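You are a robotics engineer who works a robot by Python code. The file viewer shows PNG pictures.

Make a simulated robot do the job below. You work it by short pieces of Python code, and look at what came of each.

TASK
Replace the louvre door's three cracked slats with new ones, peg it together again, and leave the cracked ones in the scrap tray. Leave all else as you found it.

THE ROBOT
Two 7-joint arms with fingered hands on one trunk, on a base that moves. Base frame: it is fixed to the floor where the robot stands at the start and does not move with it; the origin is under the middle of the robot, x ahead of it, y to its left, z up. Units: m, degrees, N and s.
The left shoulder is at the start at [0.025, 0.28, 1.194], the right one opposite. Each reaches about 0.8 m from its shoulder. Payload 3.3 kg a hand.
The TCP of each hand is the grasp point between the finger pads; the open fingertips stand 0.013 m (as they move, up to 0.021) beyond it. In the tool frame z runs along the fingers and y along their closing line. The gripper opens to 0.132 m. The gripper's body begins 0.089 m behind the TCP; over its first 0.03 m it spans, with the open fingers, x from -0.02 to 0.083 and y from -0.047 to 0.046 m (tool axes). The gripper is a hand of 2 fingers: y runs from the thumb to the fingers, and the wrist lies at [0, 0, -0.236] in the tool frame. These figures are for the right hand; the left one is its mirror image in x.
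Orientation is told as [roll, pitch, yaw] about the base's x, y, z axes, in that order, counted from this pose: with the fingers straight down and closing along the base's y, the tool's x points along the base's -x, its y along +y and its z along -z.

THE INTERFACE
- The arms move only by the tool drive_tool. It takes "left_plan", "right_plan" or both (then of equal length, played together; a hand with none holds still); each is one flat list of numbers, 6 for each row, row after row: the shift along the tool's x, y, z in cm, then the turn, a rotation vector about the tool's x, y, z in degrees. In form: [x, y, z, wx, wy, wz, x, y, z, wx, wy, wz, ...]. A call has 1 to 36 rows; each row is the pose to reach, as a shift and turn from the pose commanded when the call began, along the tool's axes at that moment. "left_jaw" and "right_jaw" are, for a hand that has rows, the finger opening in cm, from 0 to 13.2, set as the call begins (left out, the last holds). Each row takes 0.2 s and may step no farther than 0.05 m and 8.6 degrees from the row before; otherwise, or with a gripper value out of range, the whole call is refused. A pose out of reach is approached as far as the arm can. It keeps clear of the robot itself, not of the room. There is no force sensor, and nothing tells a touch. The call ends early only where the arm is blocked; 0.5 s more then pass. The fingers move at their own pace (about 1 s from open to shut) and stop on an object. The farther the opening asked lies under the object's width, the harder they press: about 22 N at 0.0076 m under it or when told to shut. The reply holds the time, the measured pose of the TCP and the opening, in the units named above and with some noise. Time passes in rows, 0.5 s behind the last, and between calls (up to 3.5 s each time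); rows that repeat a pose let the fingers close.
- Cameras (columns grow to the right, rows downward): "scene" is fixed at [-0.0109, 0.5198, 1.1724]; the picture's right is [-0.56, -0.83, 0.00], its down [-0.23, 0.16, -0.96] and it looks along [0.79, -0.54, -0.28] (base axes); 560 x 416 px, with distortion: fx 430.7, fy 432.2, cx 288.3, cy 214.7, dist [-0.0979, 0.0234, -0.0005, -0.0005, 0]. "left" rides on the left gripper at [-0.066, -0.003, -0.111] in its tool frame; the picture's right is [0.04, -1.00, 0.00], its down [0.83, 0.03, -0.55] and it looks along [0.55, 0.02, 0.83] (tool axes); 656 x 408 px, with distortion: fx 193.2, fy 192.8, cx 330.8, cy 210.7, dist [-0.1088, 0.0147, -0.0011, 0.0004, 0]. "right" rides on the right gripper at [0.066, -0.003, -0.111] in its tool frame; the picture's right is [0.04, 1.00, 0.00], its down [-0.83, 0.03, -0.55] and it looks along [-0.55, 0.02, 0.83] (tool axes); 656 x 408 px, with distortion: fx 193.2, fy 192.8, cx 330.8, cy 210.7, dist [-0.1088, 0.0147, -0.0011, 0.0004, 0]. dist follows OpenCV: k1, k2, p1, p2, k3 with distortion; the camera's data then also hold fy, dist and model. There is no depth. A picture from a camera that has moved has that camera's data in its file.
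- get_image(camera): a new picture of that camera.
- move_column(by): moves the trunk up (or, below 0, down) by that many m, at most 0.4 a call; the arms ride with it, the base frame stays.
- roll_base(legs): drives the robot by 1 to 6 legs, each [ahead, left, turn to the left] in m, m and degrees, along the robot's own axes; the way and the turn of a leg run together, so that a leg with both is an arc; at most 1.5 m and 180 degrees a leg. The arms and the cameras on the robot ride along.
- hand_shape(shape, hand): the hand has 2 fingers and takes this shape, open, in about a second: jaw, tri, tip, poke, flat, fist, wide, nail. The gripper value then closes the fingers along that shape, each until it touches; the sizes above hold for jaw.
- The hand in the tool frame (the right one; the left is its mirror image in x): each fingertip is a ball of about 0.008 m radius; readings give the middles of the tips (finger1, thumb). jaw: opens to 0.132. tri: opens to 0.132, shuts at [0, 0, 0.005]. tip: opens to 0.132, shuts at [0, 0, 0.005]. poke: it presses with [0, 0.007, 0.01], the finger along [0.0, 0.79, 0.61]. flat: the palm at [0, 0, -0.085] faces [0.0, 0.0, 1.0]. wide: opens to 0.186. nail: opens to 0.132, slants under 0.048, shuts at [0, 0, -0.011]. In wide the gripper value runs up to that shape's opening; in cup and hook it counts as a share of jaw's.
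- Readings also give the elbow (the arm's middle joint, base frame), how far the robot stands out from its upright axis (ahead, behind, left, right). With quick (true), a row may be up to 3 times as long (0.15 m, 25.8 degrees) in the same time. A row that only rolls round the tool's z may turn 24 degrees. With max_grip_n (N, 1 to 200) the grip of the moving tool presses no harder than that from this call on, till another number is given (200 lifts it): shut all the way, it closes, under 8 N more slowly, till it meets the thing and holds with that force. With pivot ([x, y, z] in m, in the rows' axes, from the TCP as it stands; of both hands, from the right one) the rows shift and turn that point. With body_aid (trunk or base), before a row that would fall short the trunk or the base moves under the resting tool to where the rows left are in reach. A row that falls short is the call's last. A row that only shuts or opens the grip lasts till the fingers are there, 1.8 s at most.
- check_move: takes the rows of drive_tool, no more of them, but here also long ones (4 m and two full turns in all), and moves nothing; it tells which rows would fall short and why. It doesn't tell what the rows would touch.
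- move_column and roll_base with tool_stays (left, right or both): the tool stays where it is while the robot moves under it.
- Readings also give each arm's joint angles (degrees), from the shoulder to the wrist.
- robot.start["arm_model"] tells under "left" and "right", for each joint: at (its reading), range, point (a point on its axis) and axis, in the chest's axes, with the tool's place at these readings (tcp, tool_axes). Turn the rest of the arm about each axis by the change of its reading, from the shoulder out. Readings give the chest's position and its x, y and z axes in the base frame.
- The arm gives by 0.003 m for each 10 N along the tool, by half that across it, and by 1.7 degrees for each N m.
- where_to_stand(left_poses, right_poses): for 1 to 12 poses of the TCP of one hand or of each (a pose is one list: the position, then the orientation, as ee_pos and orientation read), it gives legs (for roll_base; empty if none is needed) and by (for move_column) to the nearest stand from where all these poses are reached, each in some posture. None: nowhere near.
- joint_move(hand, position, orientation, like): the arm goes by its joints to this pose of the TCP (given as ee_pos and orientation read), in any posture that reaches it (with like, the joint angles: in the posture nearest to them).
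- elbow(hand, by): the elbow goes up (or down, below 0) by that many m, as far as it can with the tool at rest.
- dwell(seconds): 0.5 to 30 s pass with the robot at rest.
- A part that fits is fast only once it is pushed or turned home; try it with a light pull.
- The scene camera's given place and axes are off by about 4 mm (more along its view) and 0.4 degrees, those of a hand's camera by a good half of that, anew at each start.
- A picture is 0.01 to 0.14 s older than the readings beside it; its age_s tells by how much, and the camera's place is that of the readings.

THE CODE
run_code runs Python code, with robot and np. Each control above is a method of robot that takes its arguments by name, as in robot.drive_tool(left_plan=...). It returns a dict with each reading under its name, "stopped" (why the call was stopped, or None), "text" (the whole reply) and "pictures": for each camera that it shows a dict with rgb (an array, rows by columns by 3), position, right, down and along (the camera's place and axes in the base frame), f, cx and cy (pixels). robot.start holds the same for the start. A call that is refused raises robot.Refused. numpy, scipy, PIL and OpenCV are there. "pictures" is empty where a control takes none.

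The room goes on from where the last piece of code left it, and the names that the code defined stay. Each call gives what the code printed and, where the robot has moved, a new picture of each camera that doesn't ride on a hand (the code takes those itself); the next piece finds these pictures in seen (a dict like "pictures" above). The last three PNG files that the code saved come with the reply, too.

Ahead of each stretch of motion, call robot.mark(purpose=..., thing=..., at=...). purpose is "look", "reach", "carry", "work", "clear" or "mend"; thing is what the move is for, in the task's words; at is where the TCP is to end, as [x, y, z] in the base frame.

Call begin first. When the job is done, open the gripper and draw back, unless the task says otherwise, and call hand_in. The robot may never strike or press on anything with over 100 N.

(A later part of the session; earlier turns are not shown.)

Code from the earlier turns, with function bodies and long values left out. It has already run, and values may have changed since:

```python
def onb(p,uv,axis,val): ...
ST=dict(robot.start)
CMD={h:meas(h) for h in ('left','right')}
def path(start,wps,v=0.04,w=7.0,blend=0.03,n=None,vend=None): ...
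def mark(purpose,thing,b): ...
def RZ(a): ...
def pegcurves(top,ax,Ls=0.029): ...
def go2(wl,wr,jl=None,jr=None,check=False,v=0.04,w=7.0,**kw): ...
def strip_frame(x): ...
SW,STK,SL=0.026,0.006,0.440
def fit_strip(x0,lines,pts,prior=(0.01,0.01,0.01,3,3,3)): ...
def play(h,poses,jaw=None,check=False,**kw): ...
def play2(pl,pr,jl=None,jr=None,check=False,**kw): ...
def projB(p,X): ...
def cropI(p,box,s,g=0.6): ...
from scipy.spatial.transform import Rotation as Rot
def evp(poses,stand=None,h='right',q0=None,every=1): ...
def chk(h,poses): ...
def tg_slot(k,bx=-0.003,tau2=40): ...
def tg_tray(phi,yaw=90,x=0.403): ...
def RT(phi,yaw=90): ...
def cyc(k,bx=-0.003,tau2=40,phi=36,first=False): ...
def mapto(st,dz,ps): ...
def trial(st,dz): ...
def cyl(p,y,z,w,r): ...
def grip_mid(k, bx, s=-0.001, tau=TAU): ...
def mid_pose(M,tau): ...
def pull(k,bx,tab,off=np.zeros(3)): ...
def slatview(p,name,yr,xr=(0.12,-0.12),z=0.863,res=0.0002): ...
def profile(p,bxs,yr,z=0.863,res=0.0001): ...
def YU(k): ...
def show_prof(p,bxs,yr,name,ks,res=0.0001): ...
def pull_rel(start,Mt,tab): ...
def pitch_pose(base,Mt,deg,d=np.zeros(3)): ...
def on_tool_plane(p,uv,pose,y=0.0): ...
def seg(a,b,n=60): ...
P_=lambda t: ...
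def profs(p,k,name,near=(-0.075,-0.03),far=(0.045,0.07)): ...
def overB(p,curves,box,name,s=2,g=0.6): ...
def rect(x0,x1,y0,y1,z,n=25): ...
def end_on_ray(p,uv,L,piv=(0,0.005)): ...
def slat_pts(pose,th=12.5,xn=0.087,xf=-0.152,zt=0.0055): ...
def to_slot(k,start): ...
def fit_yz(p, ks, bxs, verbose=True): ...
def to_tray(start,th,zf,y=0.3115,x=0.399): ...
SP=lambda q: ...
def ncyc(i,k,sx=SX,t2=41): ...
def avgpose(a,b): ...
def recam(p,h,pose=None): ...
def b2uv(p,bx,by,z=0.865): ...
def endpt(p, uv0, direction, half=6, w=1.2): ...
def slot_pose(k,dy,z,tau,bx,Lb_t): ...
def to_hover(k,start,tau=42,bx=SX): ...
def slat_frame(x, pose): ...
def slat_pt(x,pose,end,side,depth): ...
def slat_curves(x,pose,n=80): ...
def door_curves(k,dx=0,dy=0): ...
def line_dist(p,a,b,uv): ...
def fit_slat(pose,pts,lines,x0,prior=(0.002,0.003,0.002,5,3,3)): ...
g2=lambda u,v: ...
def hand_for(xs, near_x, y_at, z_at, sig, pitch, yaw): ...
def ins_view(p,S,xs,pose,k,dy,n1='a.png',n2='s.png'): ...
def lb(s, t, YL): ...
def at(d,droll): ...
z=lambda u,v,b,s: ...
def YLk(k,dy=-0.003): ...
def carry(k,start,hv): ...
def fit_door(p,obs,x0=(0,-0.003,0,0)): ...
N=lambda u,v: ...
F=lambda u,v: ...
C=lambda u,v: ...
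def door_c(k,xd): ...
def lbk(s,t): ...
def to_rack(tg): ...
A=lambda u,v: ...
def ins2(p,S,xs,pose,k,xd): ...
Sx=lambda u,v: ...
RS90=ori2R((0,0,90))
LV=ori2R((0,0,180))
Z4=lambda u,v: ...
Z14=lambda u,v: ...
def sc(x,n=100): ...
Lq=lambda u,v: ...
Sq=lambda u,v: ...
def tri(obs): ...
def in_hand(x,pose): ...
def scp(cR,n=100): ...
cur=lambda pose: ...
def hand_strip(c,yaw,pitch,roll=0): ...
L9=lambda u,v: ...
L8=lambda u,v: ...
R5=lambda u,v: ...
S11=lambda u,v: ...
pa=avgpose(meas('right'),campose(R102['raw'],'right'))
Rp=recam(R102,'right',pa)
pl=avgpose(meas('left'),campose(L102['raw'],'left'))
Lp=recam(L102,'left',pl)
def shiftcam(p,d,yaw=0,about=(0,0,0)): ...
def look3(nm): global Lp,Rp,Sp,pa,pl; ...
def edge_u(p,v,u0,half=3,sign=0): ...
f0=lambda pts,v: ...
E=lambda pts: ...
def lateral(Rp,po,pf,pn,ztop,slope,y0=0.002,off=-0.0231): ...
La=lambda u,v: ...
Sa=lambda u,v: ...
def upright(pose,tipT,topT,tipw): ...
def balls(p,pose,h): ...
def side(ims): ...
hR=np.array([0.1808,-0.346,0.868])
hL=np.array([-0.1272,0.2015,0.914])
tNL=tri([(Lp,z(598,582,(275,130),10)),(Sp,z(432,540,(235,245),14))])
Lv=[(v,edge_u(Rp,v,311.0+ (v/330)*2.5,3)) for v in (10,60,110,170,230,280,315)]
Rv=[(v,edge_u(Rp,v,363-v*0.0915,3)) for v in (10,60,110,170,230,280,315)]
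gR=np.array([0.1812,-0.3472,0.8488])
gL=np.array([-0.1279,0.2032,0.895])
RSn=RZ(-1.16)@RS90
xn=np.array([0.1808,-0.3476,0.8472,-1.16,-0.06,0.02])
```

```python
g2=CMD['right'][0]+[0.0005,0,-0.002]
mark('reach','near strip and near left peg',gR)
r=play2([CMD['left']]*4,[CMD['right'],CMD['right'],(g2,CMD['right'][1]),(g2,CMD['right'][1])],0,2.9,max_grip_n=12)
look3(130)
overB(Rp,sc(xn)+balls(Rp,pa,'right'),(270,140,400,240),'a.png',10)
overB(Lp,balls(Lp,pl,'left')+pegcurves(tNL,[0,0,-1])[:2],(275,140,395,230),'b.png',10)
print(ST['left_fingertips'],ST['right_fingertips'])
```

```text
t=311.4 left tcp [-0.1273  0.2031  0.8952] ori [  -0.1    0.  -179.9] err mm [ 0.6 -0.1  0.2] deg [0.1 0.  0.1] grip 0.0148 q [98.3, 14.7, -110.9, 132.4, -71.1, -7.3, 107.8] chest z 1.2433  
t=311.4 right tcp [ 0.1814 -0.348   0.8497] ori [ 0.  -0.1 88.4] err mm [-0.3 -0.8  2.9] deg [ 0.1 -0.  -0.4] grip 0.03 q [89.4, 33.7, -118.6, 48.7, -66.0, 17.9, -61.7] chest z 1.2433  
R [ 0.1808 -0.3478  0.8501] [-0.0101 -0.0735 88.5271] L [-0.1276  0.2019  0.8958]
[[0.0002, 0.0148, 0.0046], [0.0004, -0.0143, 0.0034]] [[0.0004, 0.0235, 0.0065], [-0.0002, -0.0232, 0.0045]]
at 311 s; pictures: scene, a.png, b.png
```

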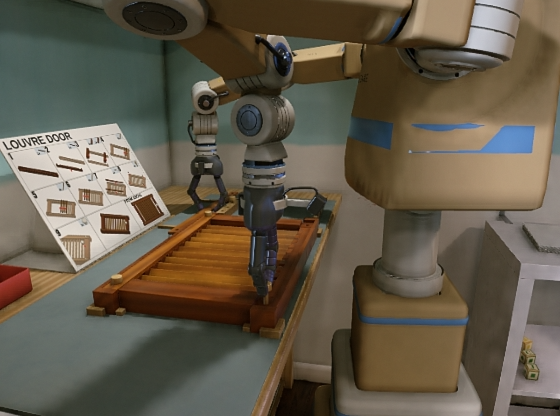

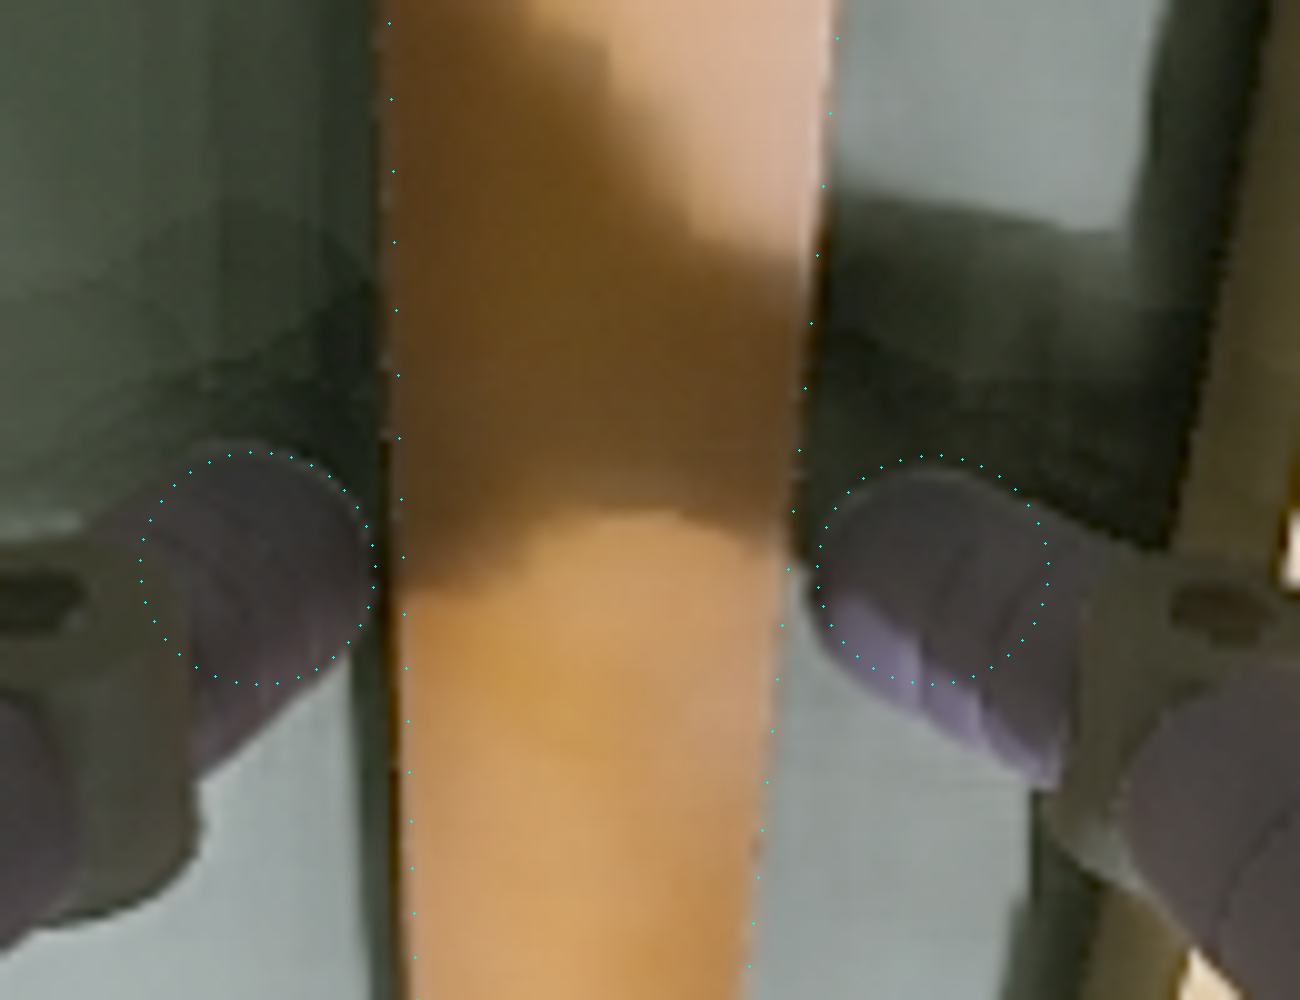

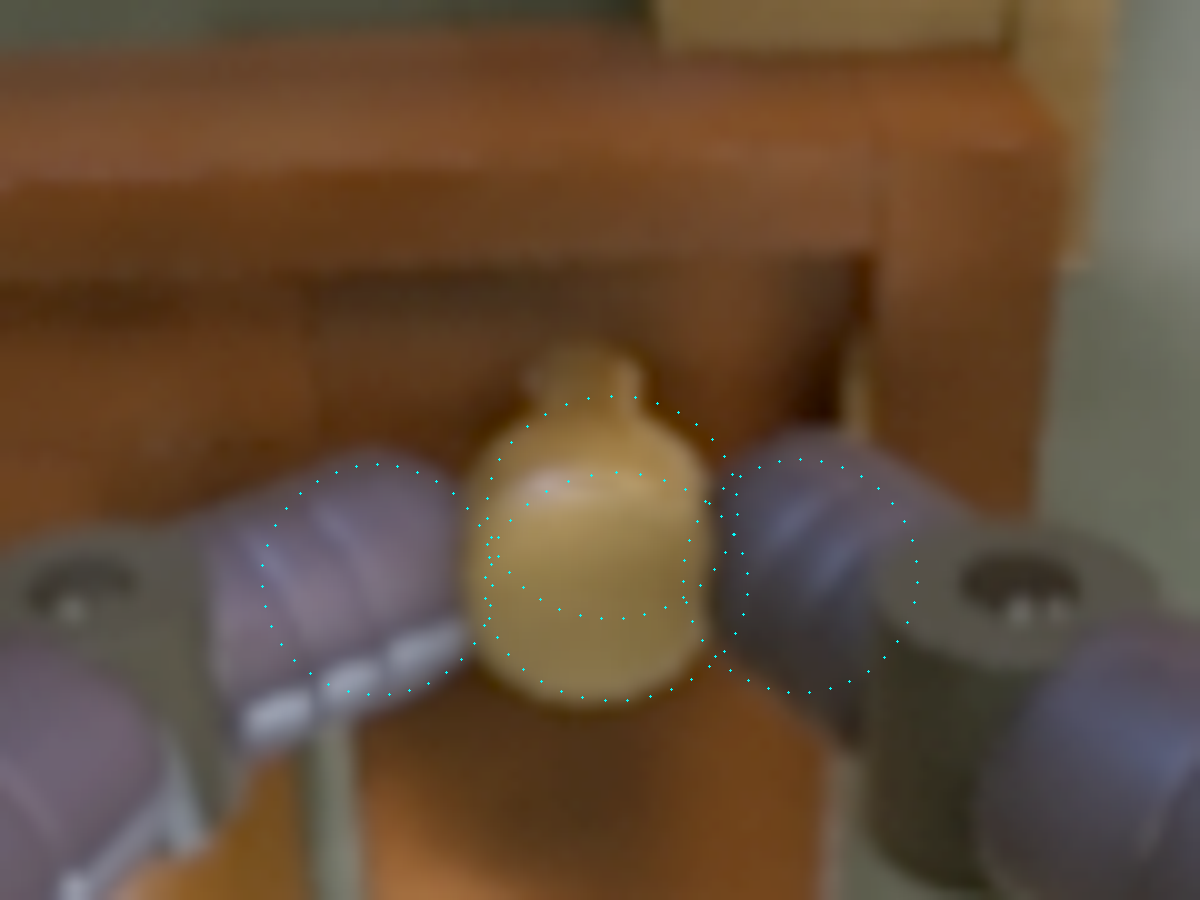

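```python
PL0,RL0=CMD['left']; PR0,RR0=CMD['right']
mark('carry','near strip and near left peg',PR0+[0,0,0.04])
n=8
pl_=[(PL0,RL0)]*3+path((PL0,RL0),[(PL0+[0,0,0.048],RL0)],n=n)
pr_=[(PR0+[0,0,-0.0003],RR0)]*3+path((PR0,RR0),[(PR0+[0,0,0.045],RR0)],n=n)
gpose=(pa[0].copy(),pa[1].copy())
r=play2(pl_,pr_,0,0,max_grip_n=12)
look3(131)
HS=in_hand(xn,gpose)
overB(Rp,scp(cur(pa)),(200,0,460,360),'a.png',5)
cropI(Lp,(275,120,395,220),10).save('b.png')
overB(Sp,scp(cur(pa)),(140,150,320,330),'c.png',7)
print(ST['left_fingertips'],ST['right_fingertips'])
```

```text
t=314.7 left tcp [-0.1279  0.2025  0.9443] ori [  -0.1    0.  -179.9] err mm [ 0.  -0.7  1.3] deg [0.1 0.  0.1] grip 0.0126 q [109.4, 15.4, -108.7, 137.1, -68.0, 2.4, 111.8] chest z 1.2428  
t=314.7 right tcp [ 0.1824 -0.3465  0.8942] ori [-0.3 -0.1 88.4] err mm [0.7 0.7 2.4] deg [ 0.1 -0.3 -0.4] grip 0.0205 q [95.6, 35.9, -117.5, 53.5, -71.5, 17.4, -61.3] chest z 1.2428  
R [ 0.1819 -0.3471  0.8939] [-0.2096 -0.1239 88.4851] L [-0.1283  0.2022  0.9434]
[[0.0001, 0.0132, 0.0047], [0.0004, -0.0143, 0.0034]] [[-0.0006, 0.016, 0.005], [-0.0001, -0.0184, 0.0041]]
at 315 s; pictures: scene, a.png, b.png, c.png
```

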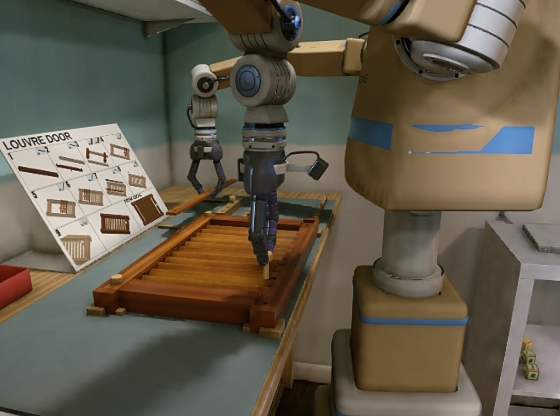

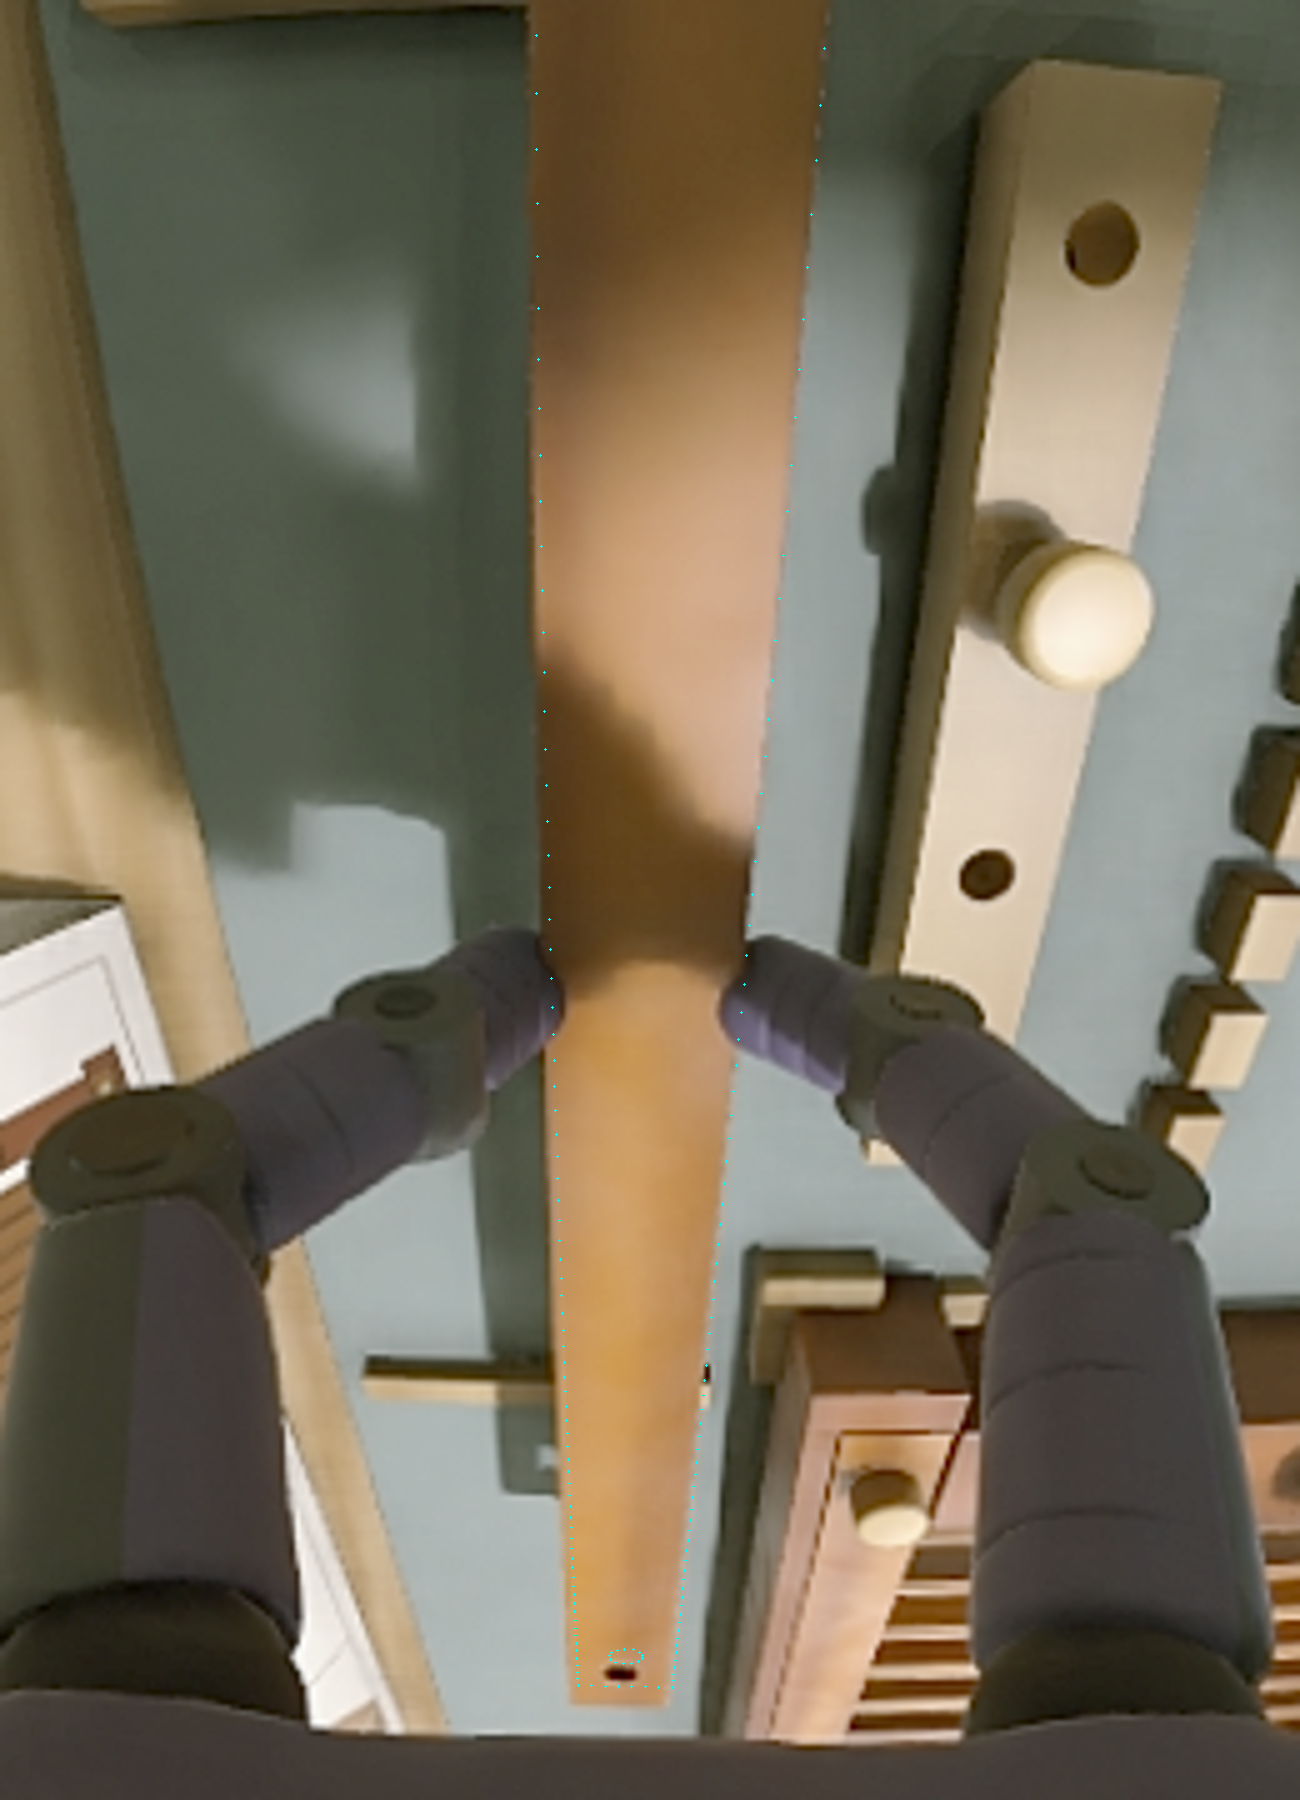

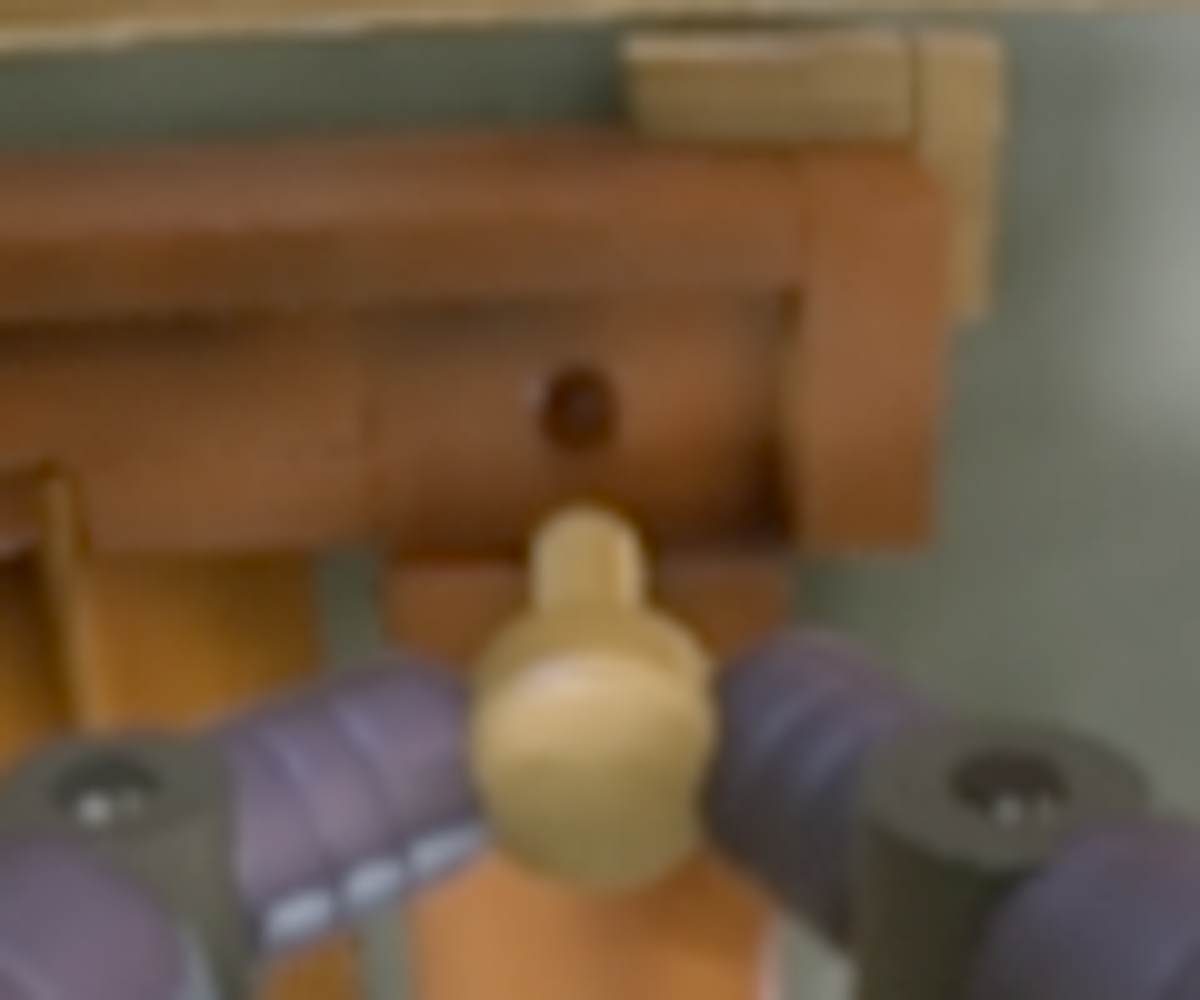

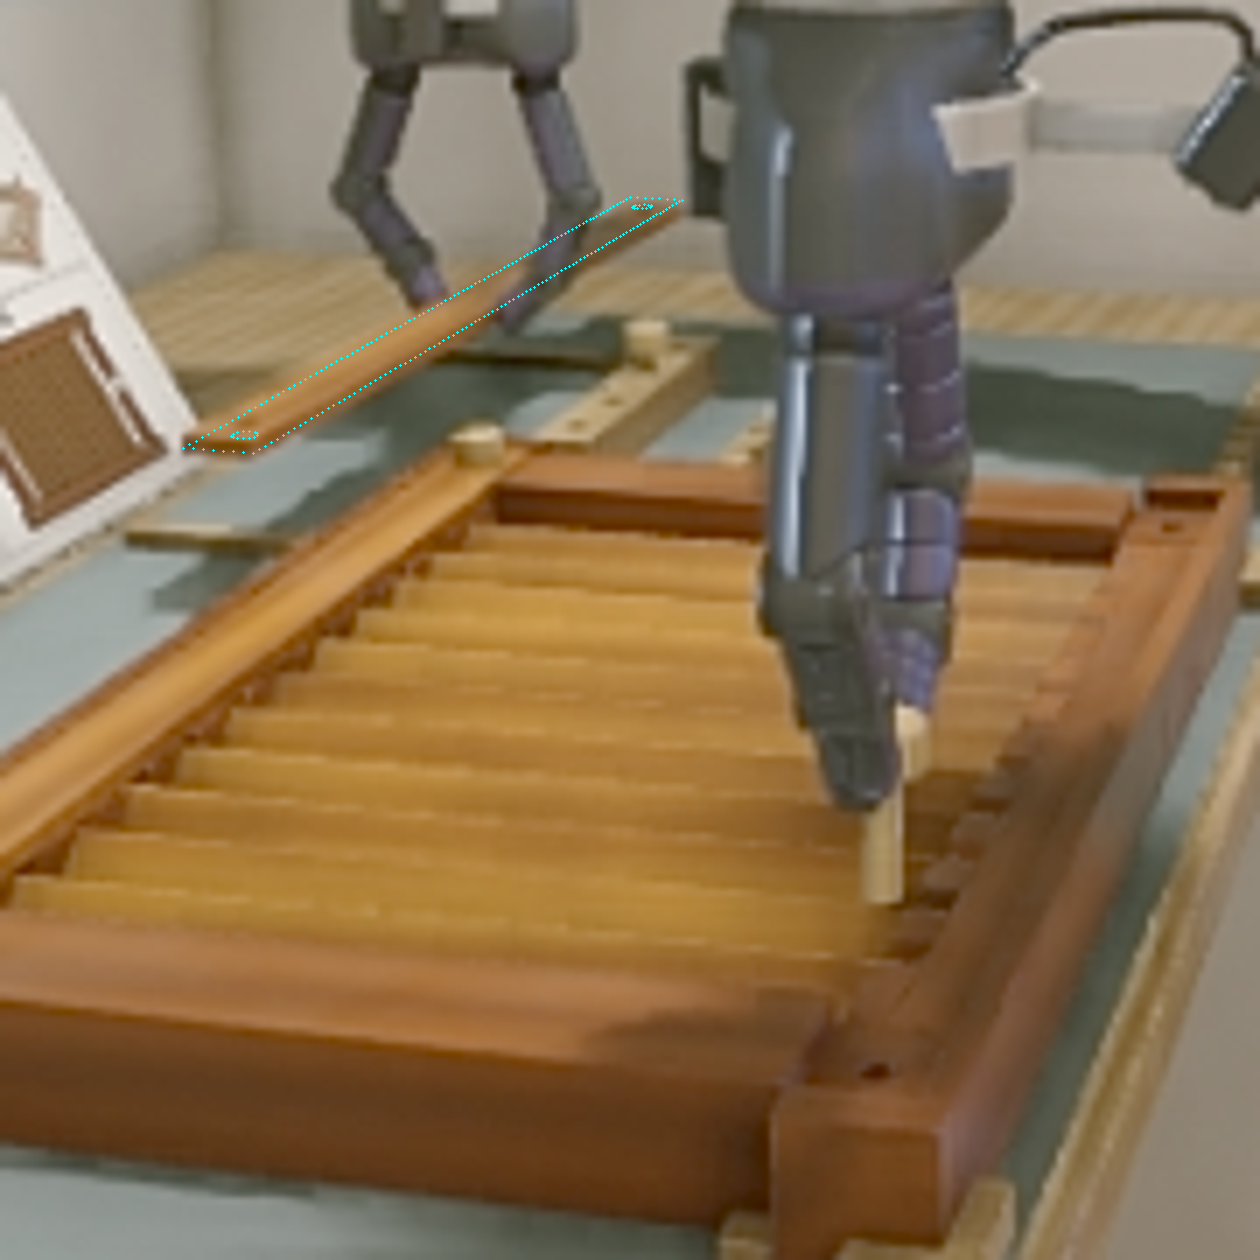

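```python
def fit_held(Rp,pa,hole_uv,end_uv,vs=(10,50,90,130,170,230,270,300,325),extra=[],x0=None):
    c,R=cur(pa); e=Rot.from_matrix(R).as_euler('ZXY',degrees=True); x0=np.r_[c,e] if x0 is None else x0
    c,R=strip_frame(x0)
    lines=[]
    for side in (1,-1):
        uv=projB(Rp,seg(c+R@[side*0.013,-0.13,0],c+R@[side*0.013,0.22,0],200)); o=np.argsort(uv[:,1])
        lines.append((Rp,side,0,[np.array([edge_u(Rp,v,np.interp(v,uv[o,1],uv[o,0]),2),v]) for v in vs]))
    pts=[(Rp,(0,0.2005,0),np.array(hole_uv)),(Rp,(0,0.2212,0),np.array(end_uv))]+extra
    return fit_strip(x0,lines,pts,prior=(0.003,0.001,0.001,2,3,3))
print(SW)
x=fit_held(Rp,pa,z(621,1673,(200,0),5),z(620,1705,(200,0),5))
HS=in_hand(x,pa); print(HS[0],Rot.from_matrix(RS90@HS[1]).as_euler('ZXY',degrees=True))
overB(Sp,scp(cur(pa)),(155,170,245,225),'c.png',14)
hNLfloor=onb(Lp,z(578,408,(275,120),10),2,0.8645); print('NL hole',hNLfloor)
print('left end wall',onb(Lp,z(800,400,(275,120),10),2,0.8705),'rim inner',onb(Lp,z(600,300,(275,120),10),2,0.8705),'rail edge',onb(Lp,z(720,562,(275,120),10),2,0.8705))
```

```text
0.026
fit [ 0.1827 -0.347   0.894  -1.4248  0.416  -0.4855] rms 0.2233498472339985 sd [0.0001 0.001  0.0006 0.0596 0.1918 2.9916]
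[-0.0001 -0.0008 -0.0001] [ 0.089   0.2924 -0.2758]
NL hole [-0.1288  0.2019  0.8645]
left end wall [-0.1309  0.2238  0.8705] rim inner [-0.1415  0.2044  0.8705] rail edge [-0.1139  0.2159  0.8705]
at 315 s; pictures: c.png
```

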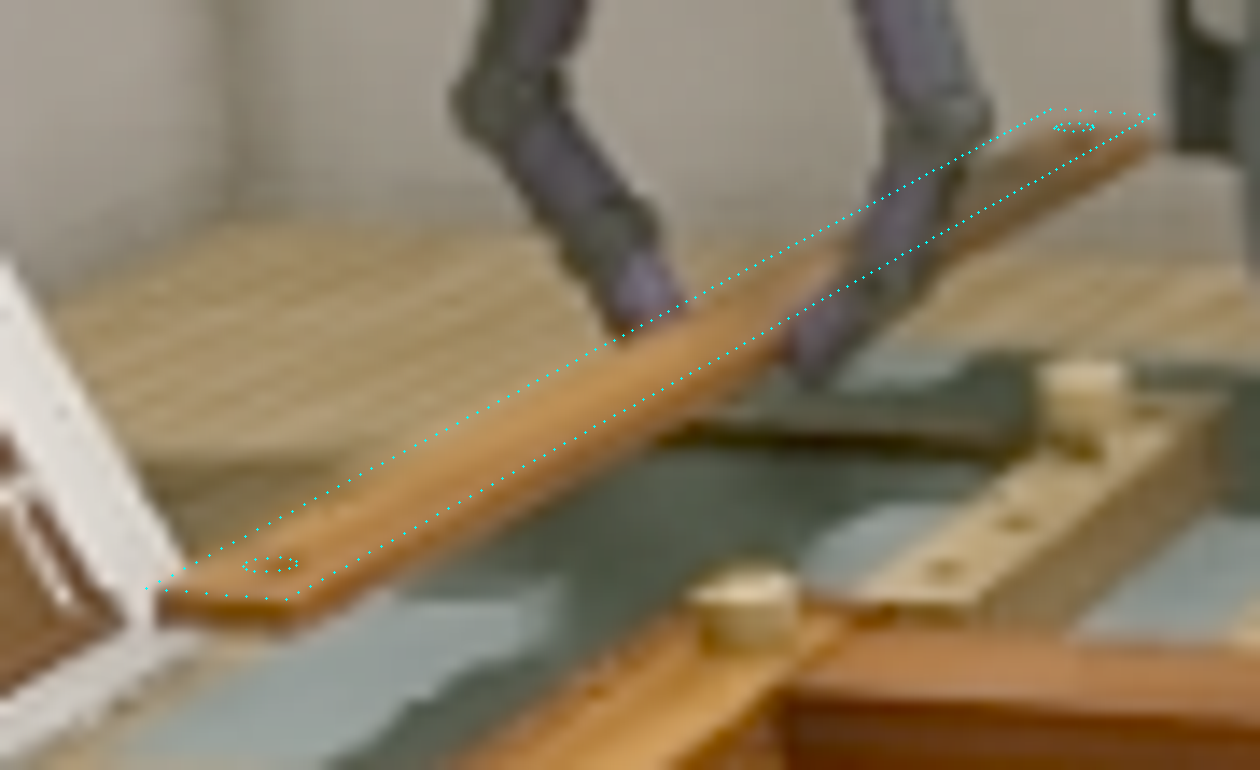

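```python
CMD['right']=(pa[0].copy(),pa[1].copy())
w1=hand_strip((0.165,-0.335,0.926),-1.2,0.4)
w2=hand_strip((-0.1262,-0.085,0.926),-0.2,0)
w3=hand_strip((-0.1262,-0.03,0.891),-0.2,-2.3)
ps=path(CMD['right'],[w1,w2,w3],v=0.028,w=3,blend=0.03)
print(len(ps),chk('right',ps))
for p_ in ps:
    c,R=cur(p_); print(np.round(c,3),'left end',np.round(c+R[:,1]*0.222,3))
```

```text
20 every row is in reach
[ 0.177 -0.343  0.905] left end [ 0.182 -0.121  0.907]
[ 0.166 -0.335  0.919] left end [ 0.17  -0.113  0.921]
[ 0.147 -0.319  0.926] left end [ 0.151 -0.097  0.927]
[ 0.126 -0.301  0.926] left end [ 0.13  -0.079  0.927]
[ 0.106 -0.284  0.926] left end [ 0.11  -0.062  0.927]
[ 0.086 -0.267  0.926] left end [ 0.089 -0.045  0.927]
[ 0.066 -0.25   0.926] left end [ 0.069 -0.028  0.927]
[ 0.045 -0.232  0.926] left end [ 0.049 -0.01   0.927]
[ 0.025 -0.215  0.926] left end [0.028 0.007 0.927]
[ 0.005 -0.198  0.926] left end [0.008 0.024 0.927]
[-0.015 -0.181  0.926] left end [-0.013  0.041  0.927]
[-0.035 -0.163  0.926] left end [-0.033  0.059  0.926]
[-0.055 -0.146  0.926] left end [-0.053  0.076  0.926]
[-0.075 -0.129  0.926] left end [-0.074  0.093  0.926]
[-0.095 -0.112  0.926] left end [-0.094  0.11   0.926]
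[-0.114 -0.094  0.925] left end [-0.113  0.128  0.925]
[-0.124 -0.074  0.918] left end [-0.123  0.148  0.916]
[-0.126 -0.052  0.905] left end [-0.125  0.17   0.9  ]
[-0.126 -0.037  0.895] left end [-0.125  0.185  0.887]
[-0.126 -0.03   0.891] left end [-0.125  0.192  0.882]
at 315 s; pictures: scene
```

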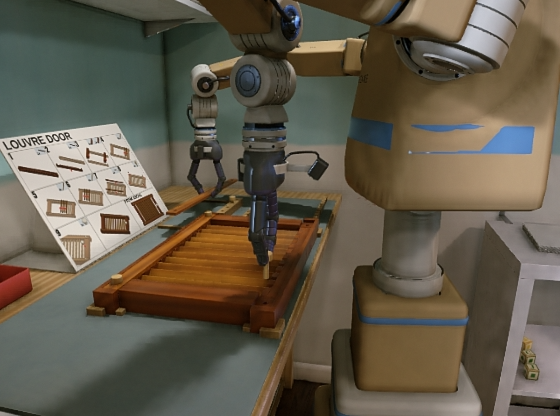

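```python
mark('carry','near strip',w3[0])
r=play('right',ps)
look3(132)
overB(Rp,scp(cur(pa)),(240,0,420,360),'a.png',5)
overB(Lp,scp(cur(pa)),(175,110,395,230),'b.png',8)
overB(Sp,scp(cur(pa)),(230,170,350,330),'c.png',8)
```

```text
t=319.9 right tcp [-0.128  -0.0302  0.8885] ori [ 0.7  2.6 90. ] err mm [-0.9 -0.1 -2.4] deg [-0.   0.4  0.3] grip 0.0204 q [99.9, -6.5, -112.1, 122.9, -67.1, -2.4, 44.4] chest z 1.2442  
R [-0.1296 -0.0313  0.8888] [ 0.6728  2.5918 90.0001] L [-0.128   0.2037  0.9441]
at 320 s; pictures: scene, a.png, b.png, c.png
```

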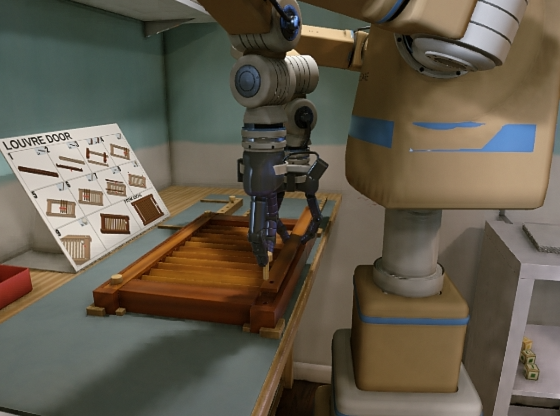

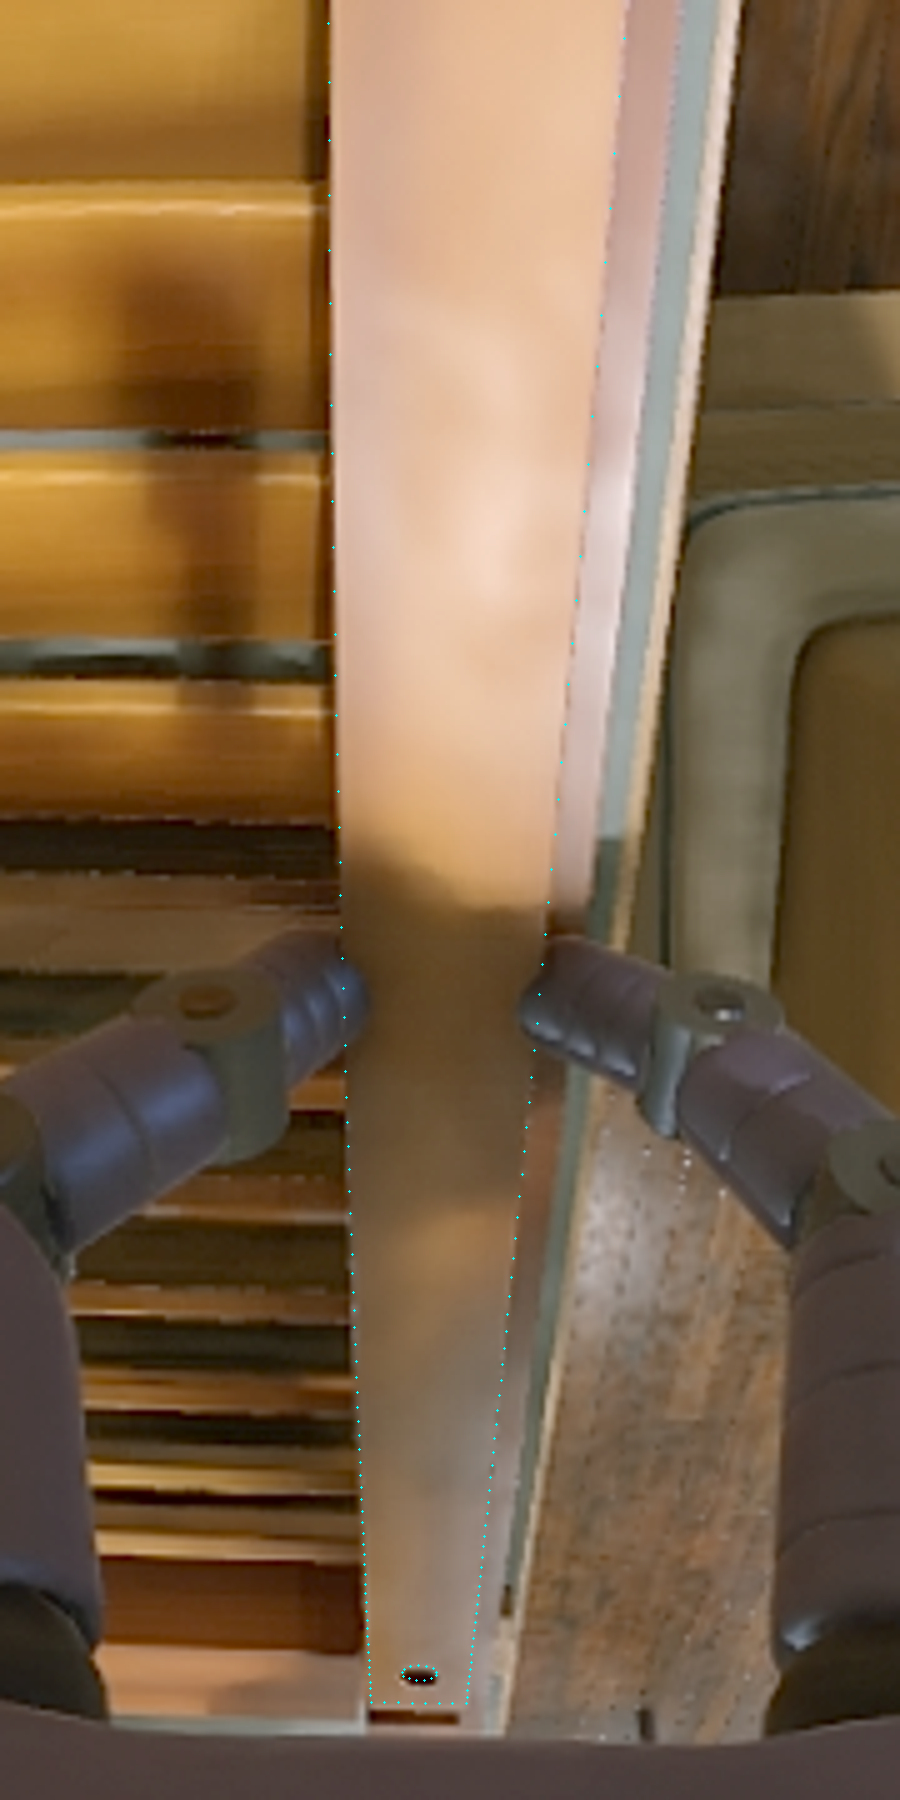

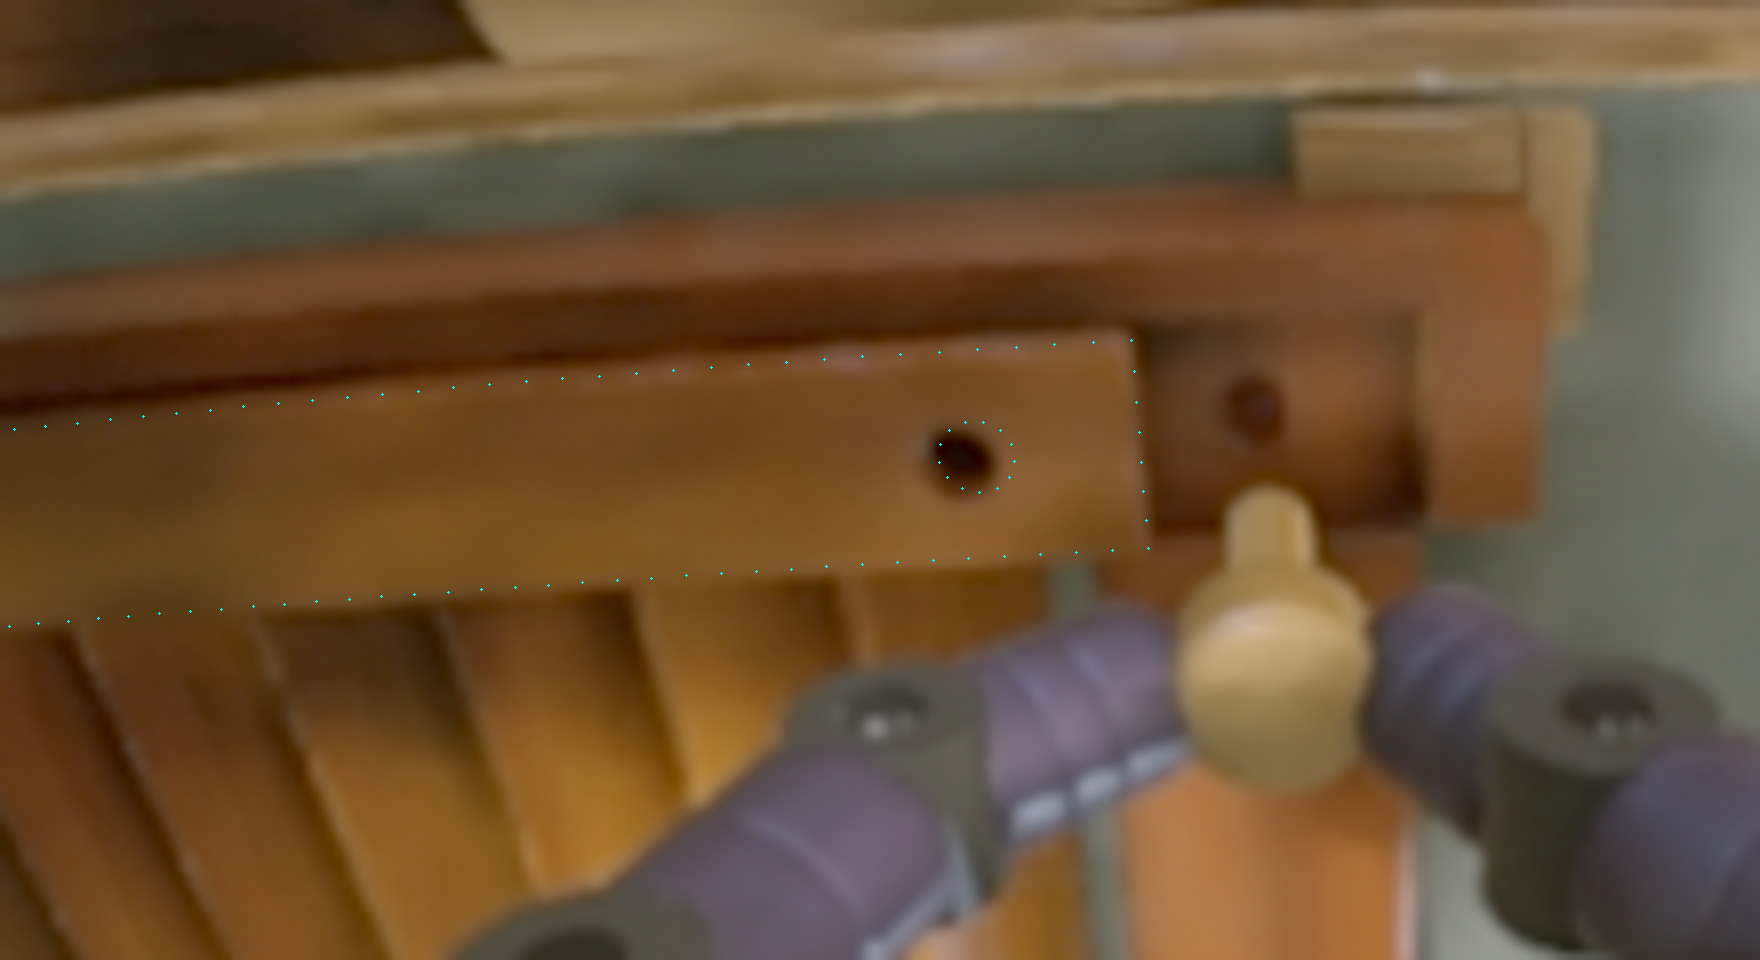

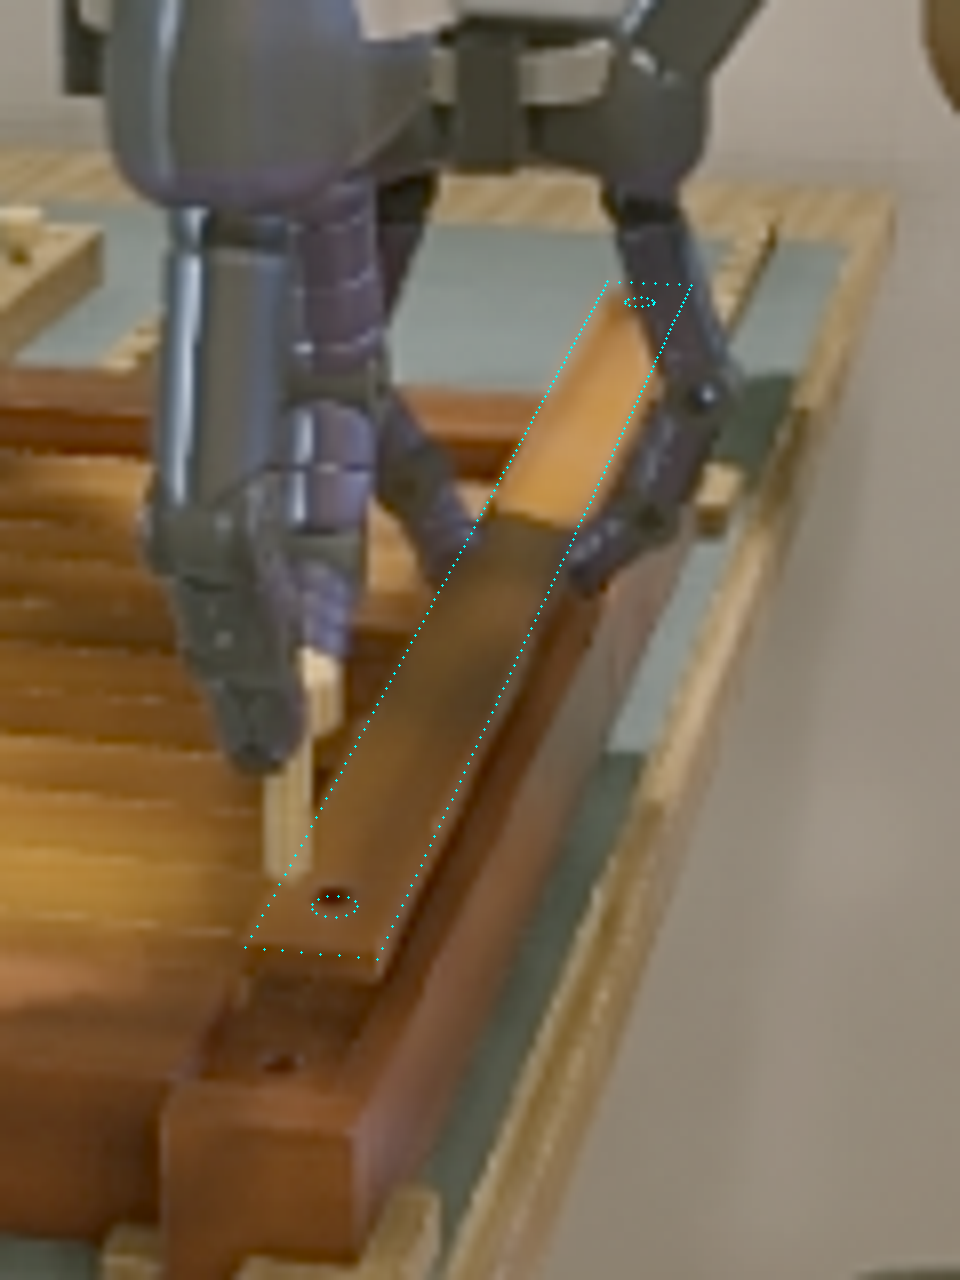

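```python
def lat2(Rp,pa,vs=(5,25,45,65,85,105,125,145,165),vs2=(5,25,45,65,85,105,125,145,165,235,255,275,295,315,330),xo=-0.1495,verb=True):
    c,R=cur(pa)
    def pred(a,b):
        uv=projB(Rp,seg(np.array(a),np.array(b),300)); o=np.argsort(uv[:,1]); return lambda v:np.interp(v,uv[o,1],uv[o,0])
    fo=pred((xo-0.0007,c[1]-0.14,0.8705),(xo+0.0007,0.23,0.8705))
    o=np.array([onb(Rp,(edge_u(Rp,v,fo(v),2),v),2,0.8705) for v in vs])
    if verb: print('outer edge',np.round(o[:,:2],4).tolist())
    out=[]
    ff=pred(c+R@[0.013,-0.13,0],c+R@[0.013,0.22,0]); fn=pred(c+R@[-0.013,-0.13,0],c+R@[-0.013,0.22,0])
    for v in vs2:
        pts=[]
        for f in (ff,fn):
            q=(edge_u(Rp,v,f(v),2),v); zt=c[2]
            for i in range(3):
                A=onb(Rp,q,2,zt); zt=c[2]+R[2,1]*(A[1]-c[1])
            pts.append(A)
        out.append([(pts[0][1]+pts[1][1])/2,(pts[0][0]+pts[1][0])/2,pts[0][0]-pts[1][0]])
    out=np.array(out)
    if verb: print('strip',np.round(out,4).tolist())
    return o,out
o,out=lat2(Rp,pa)
print(np.polyfit(o[:,1],o[:,0],1),np.polyfit(out[:,0],out[:,1],1))
cropI(Rp,(300,315,350,355),26,0.5).save('a.png')
cropI(Rp,(290,0,400,180),9,0.6).save('b.png')
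```

```text
outer edge [[-0.1505, -0.1406], [-0.1504, -0.1312], [-0.1503, -0.1215], [-0.1502, -0.1113], [-0.1502, -0.1007], [-0.1502, -0.0895], [-0.1501, -0.0775], [-0.1498, -0.0647], [-0.15, -0.0507]]
strip [[-0.1314, -0.1287, 0.0258], [-0.1237, -0.1286, 0.0258], [-0.1157, -0.1287, 0.0259], [-0.1073, -0.1288, 0.0259], [-0.0985, -0.1286, 0.0259], [-0.0891, -0.1288, 0.0261], [-0.079, -0.1287, 0.026], [-0.0681, -0.1284, 0.0256], [-0.0561, -0.1287, 0.0259], [-0.0012, -0.1284, 0.0265], [0.0204, -0.1285, 0.0262], [0.0462, -0.1291, 0.0276], [0.0779, -0.129, 0.0271], [0.1183, -0.1289, 0.0266], [0.1568, -0.1296, 0.029]]
[ 0.0058 -0.1496] [-0.002  -0.1288]
at 320 s; pictures: a.png, b.png
```

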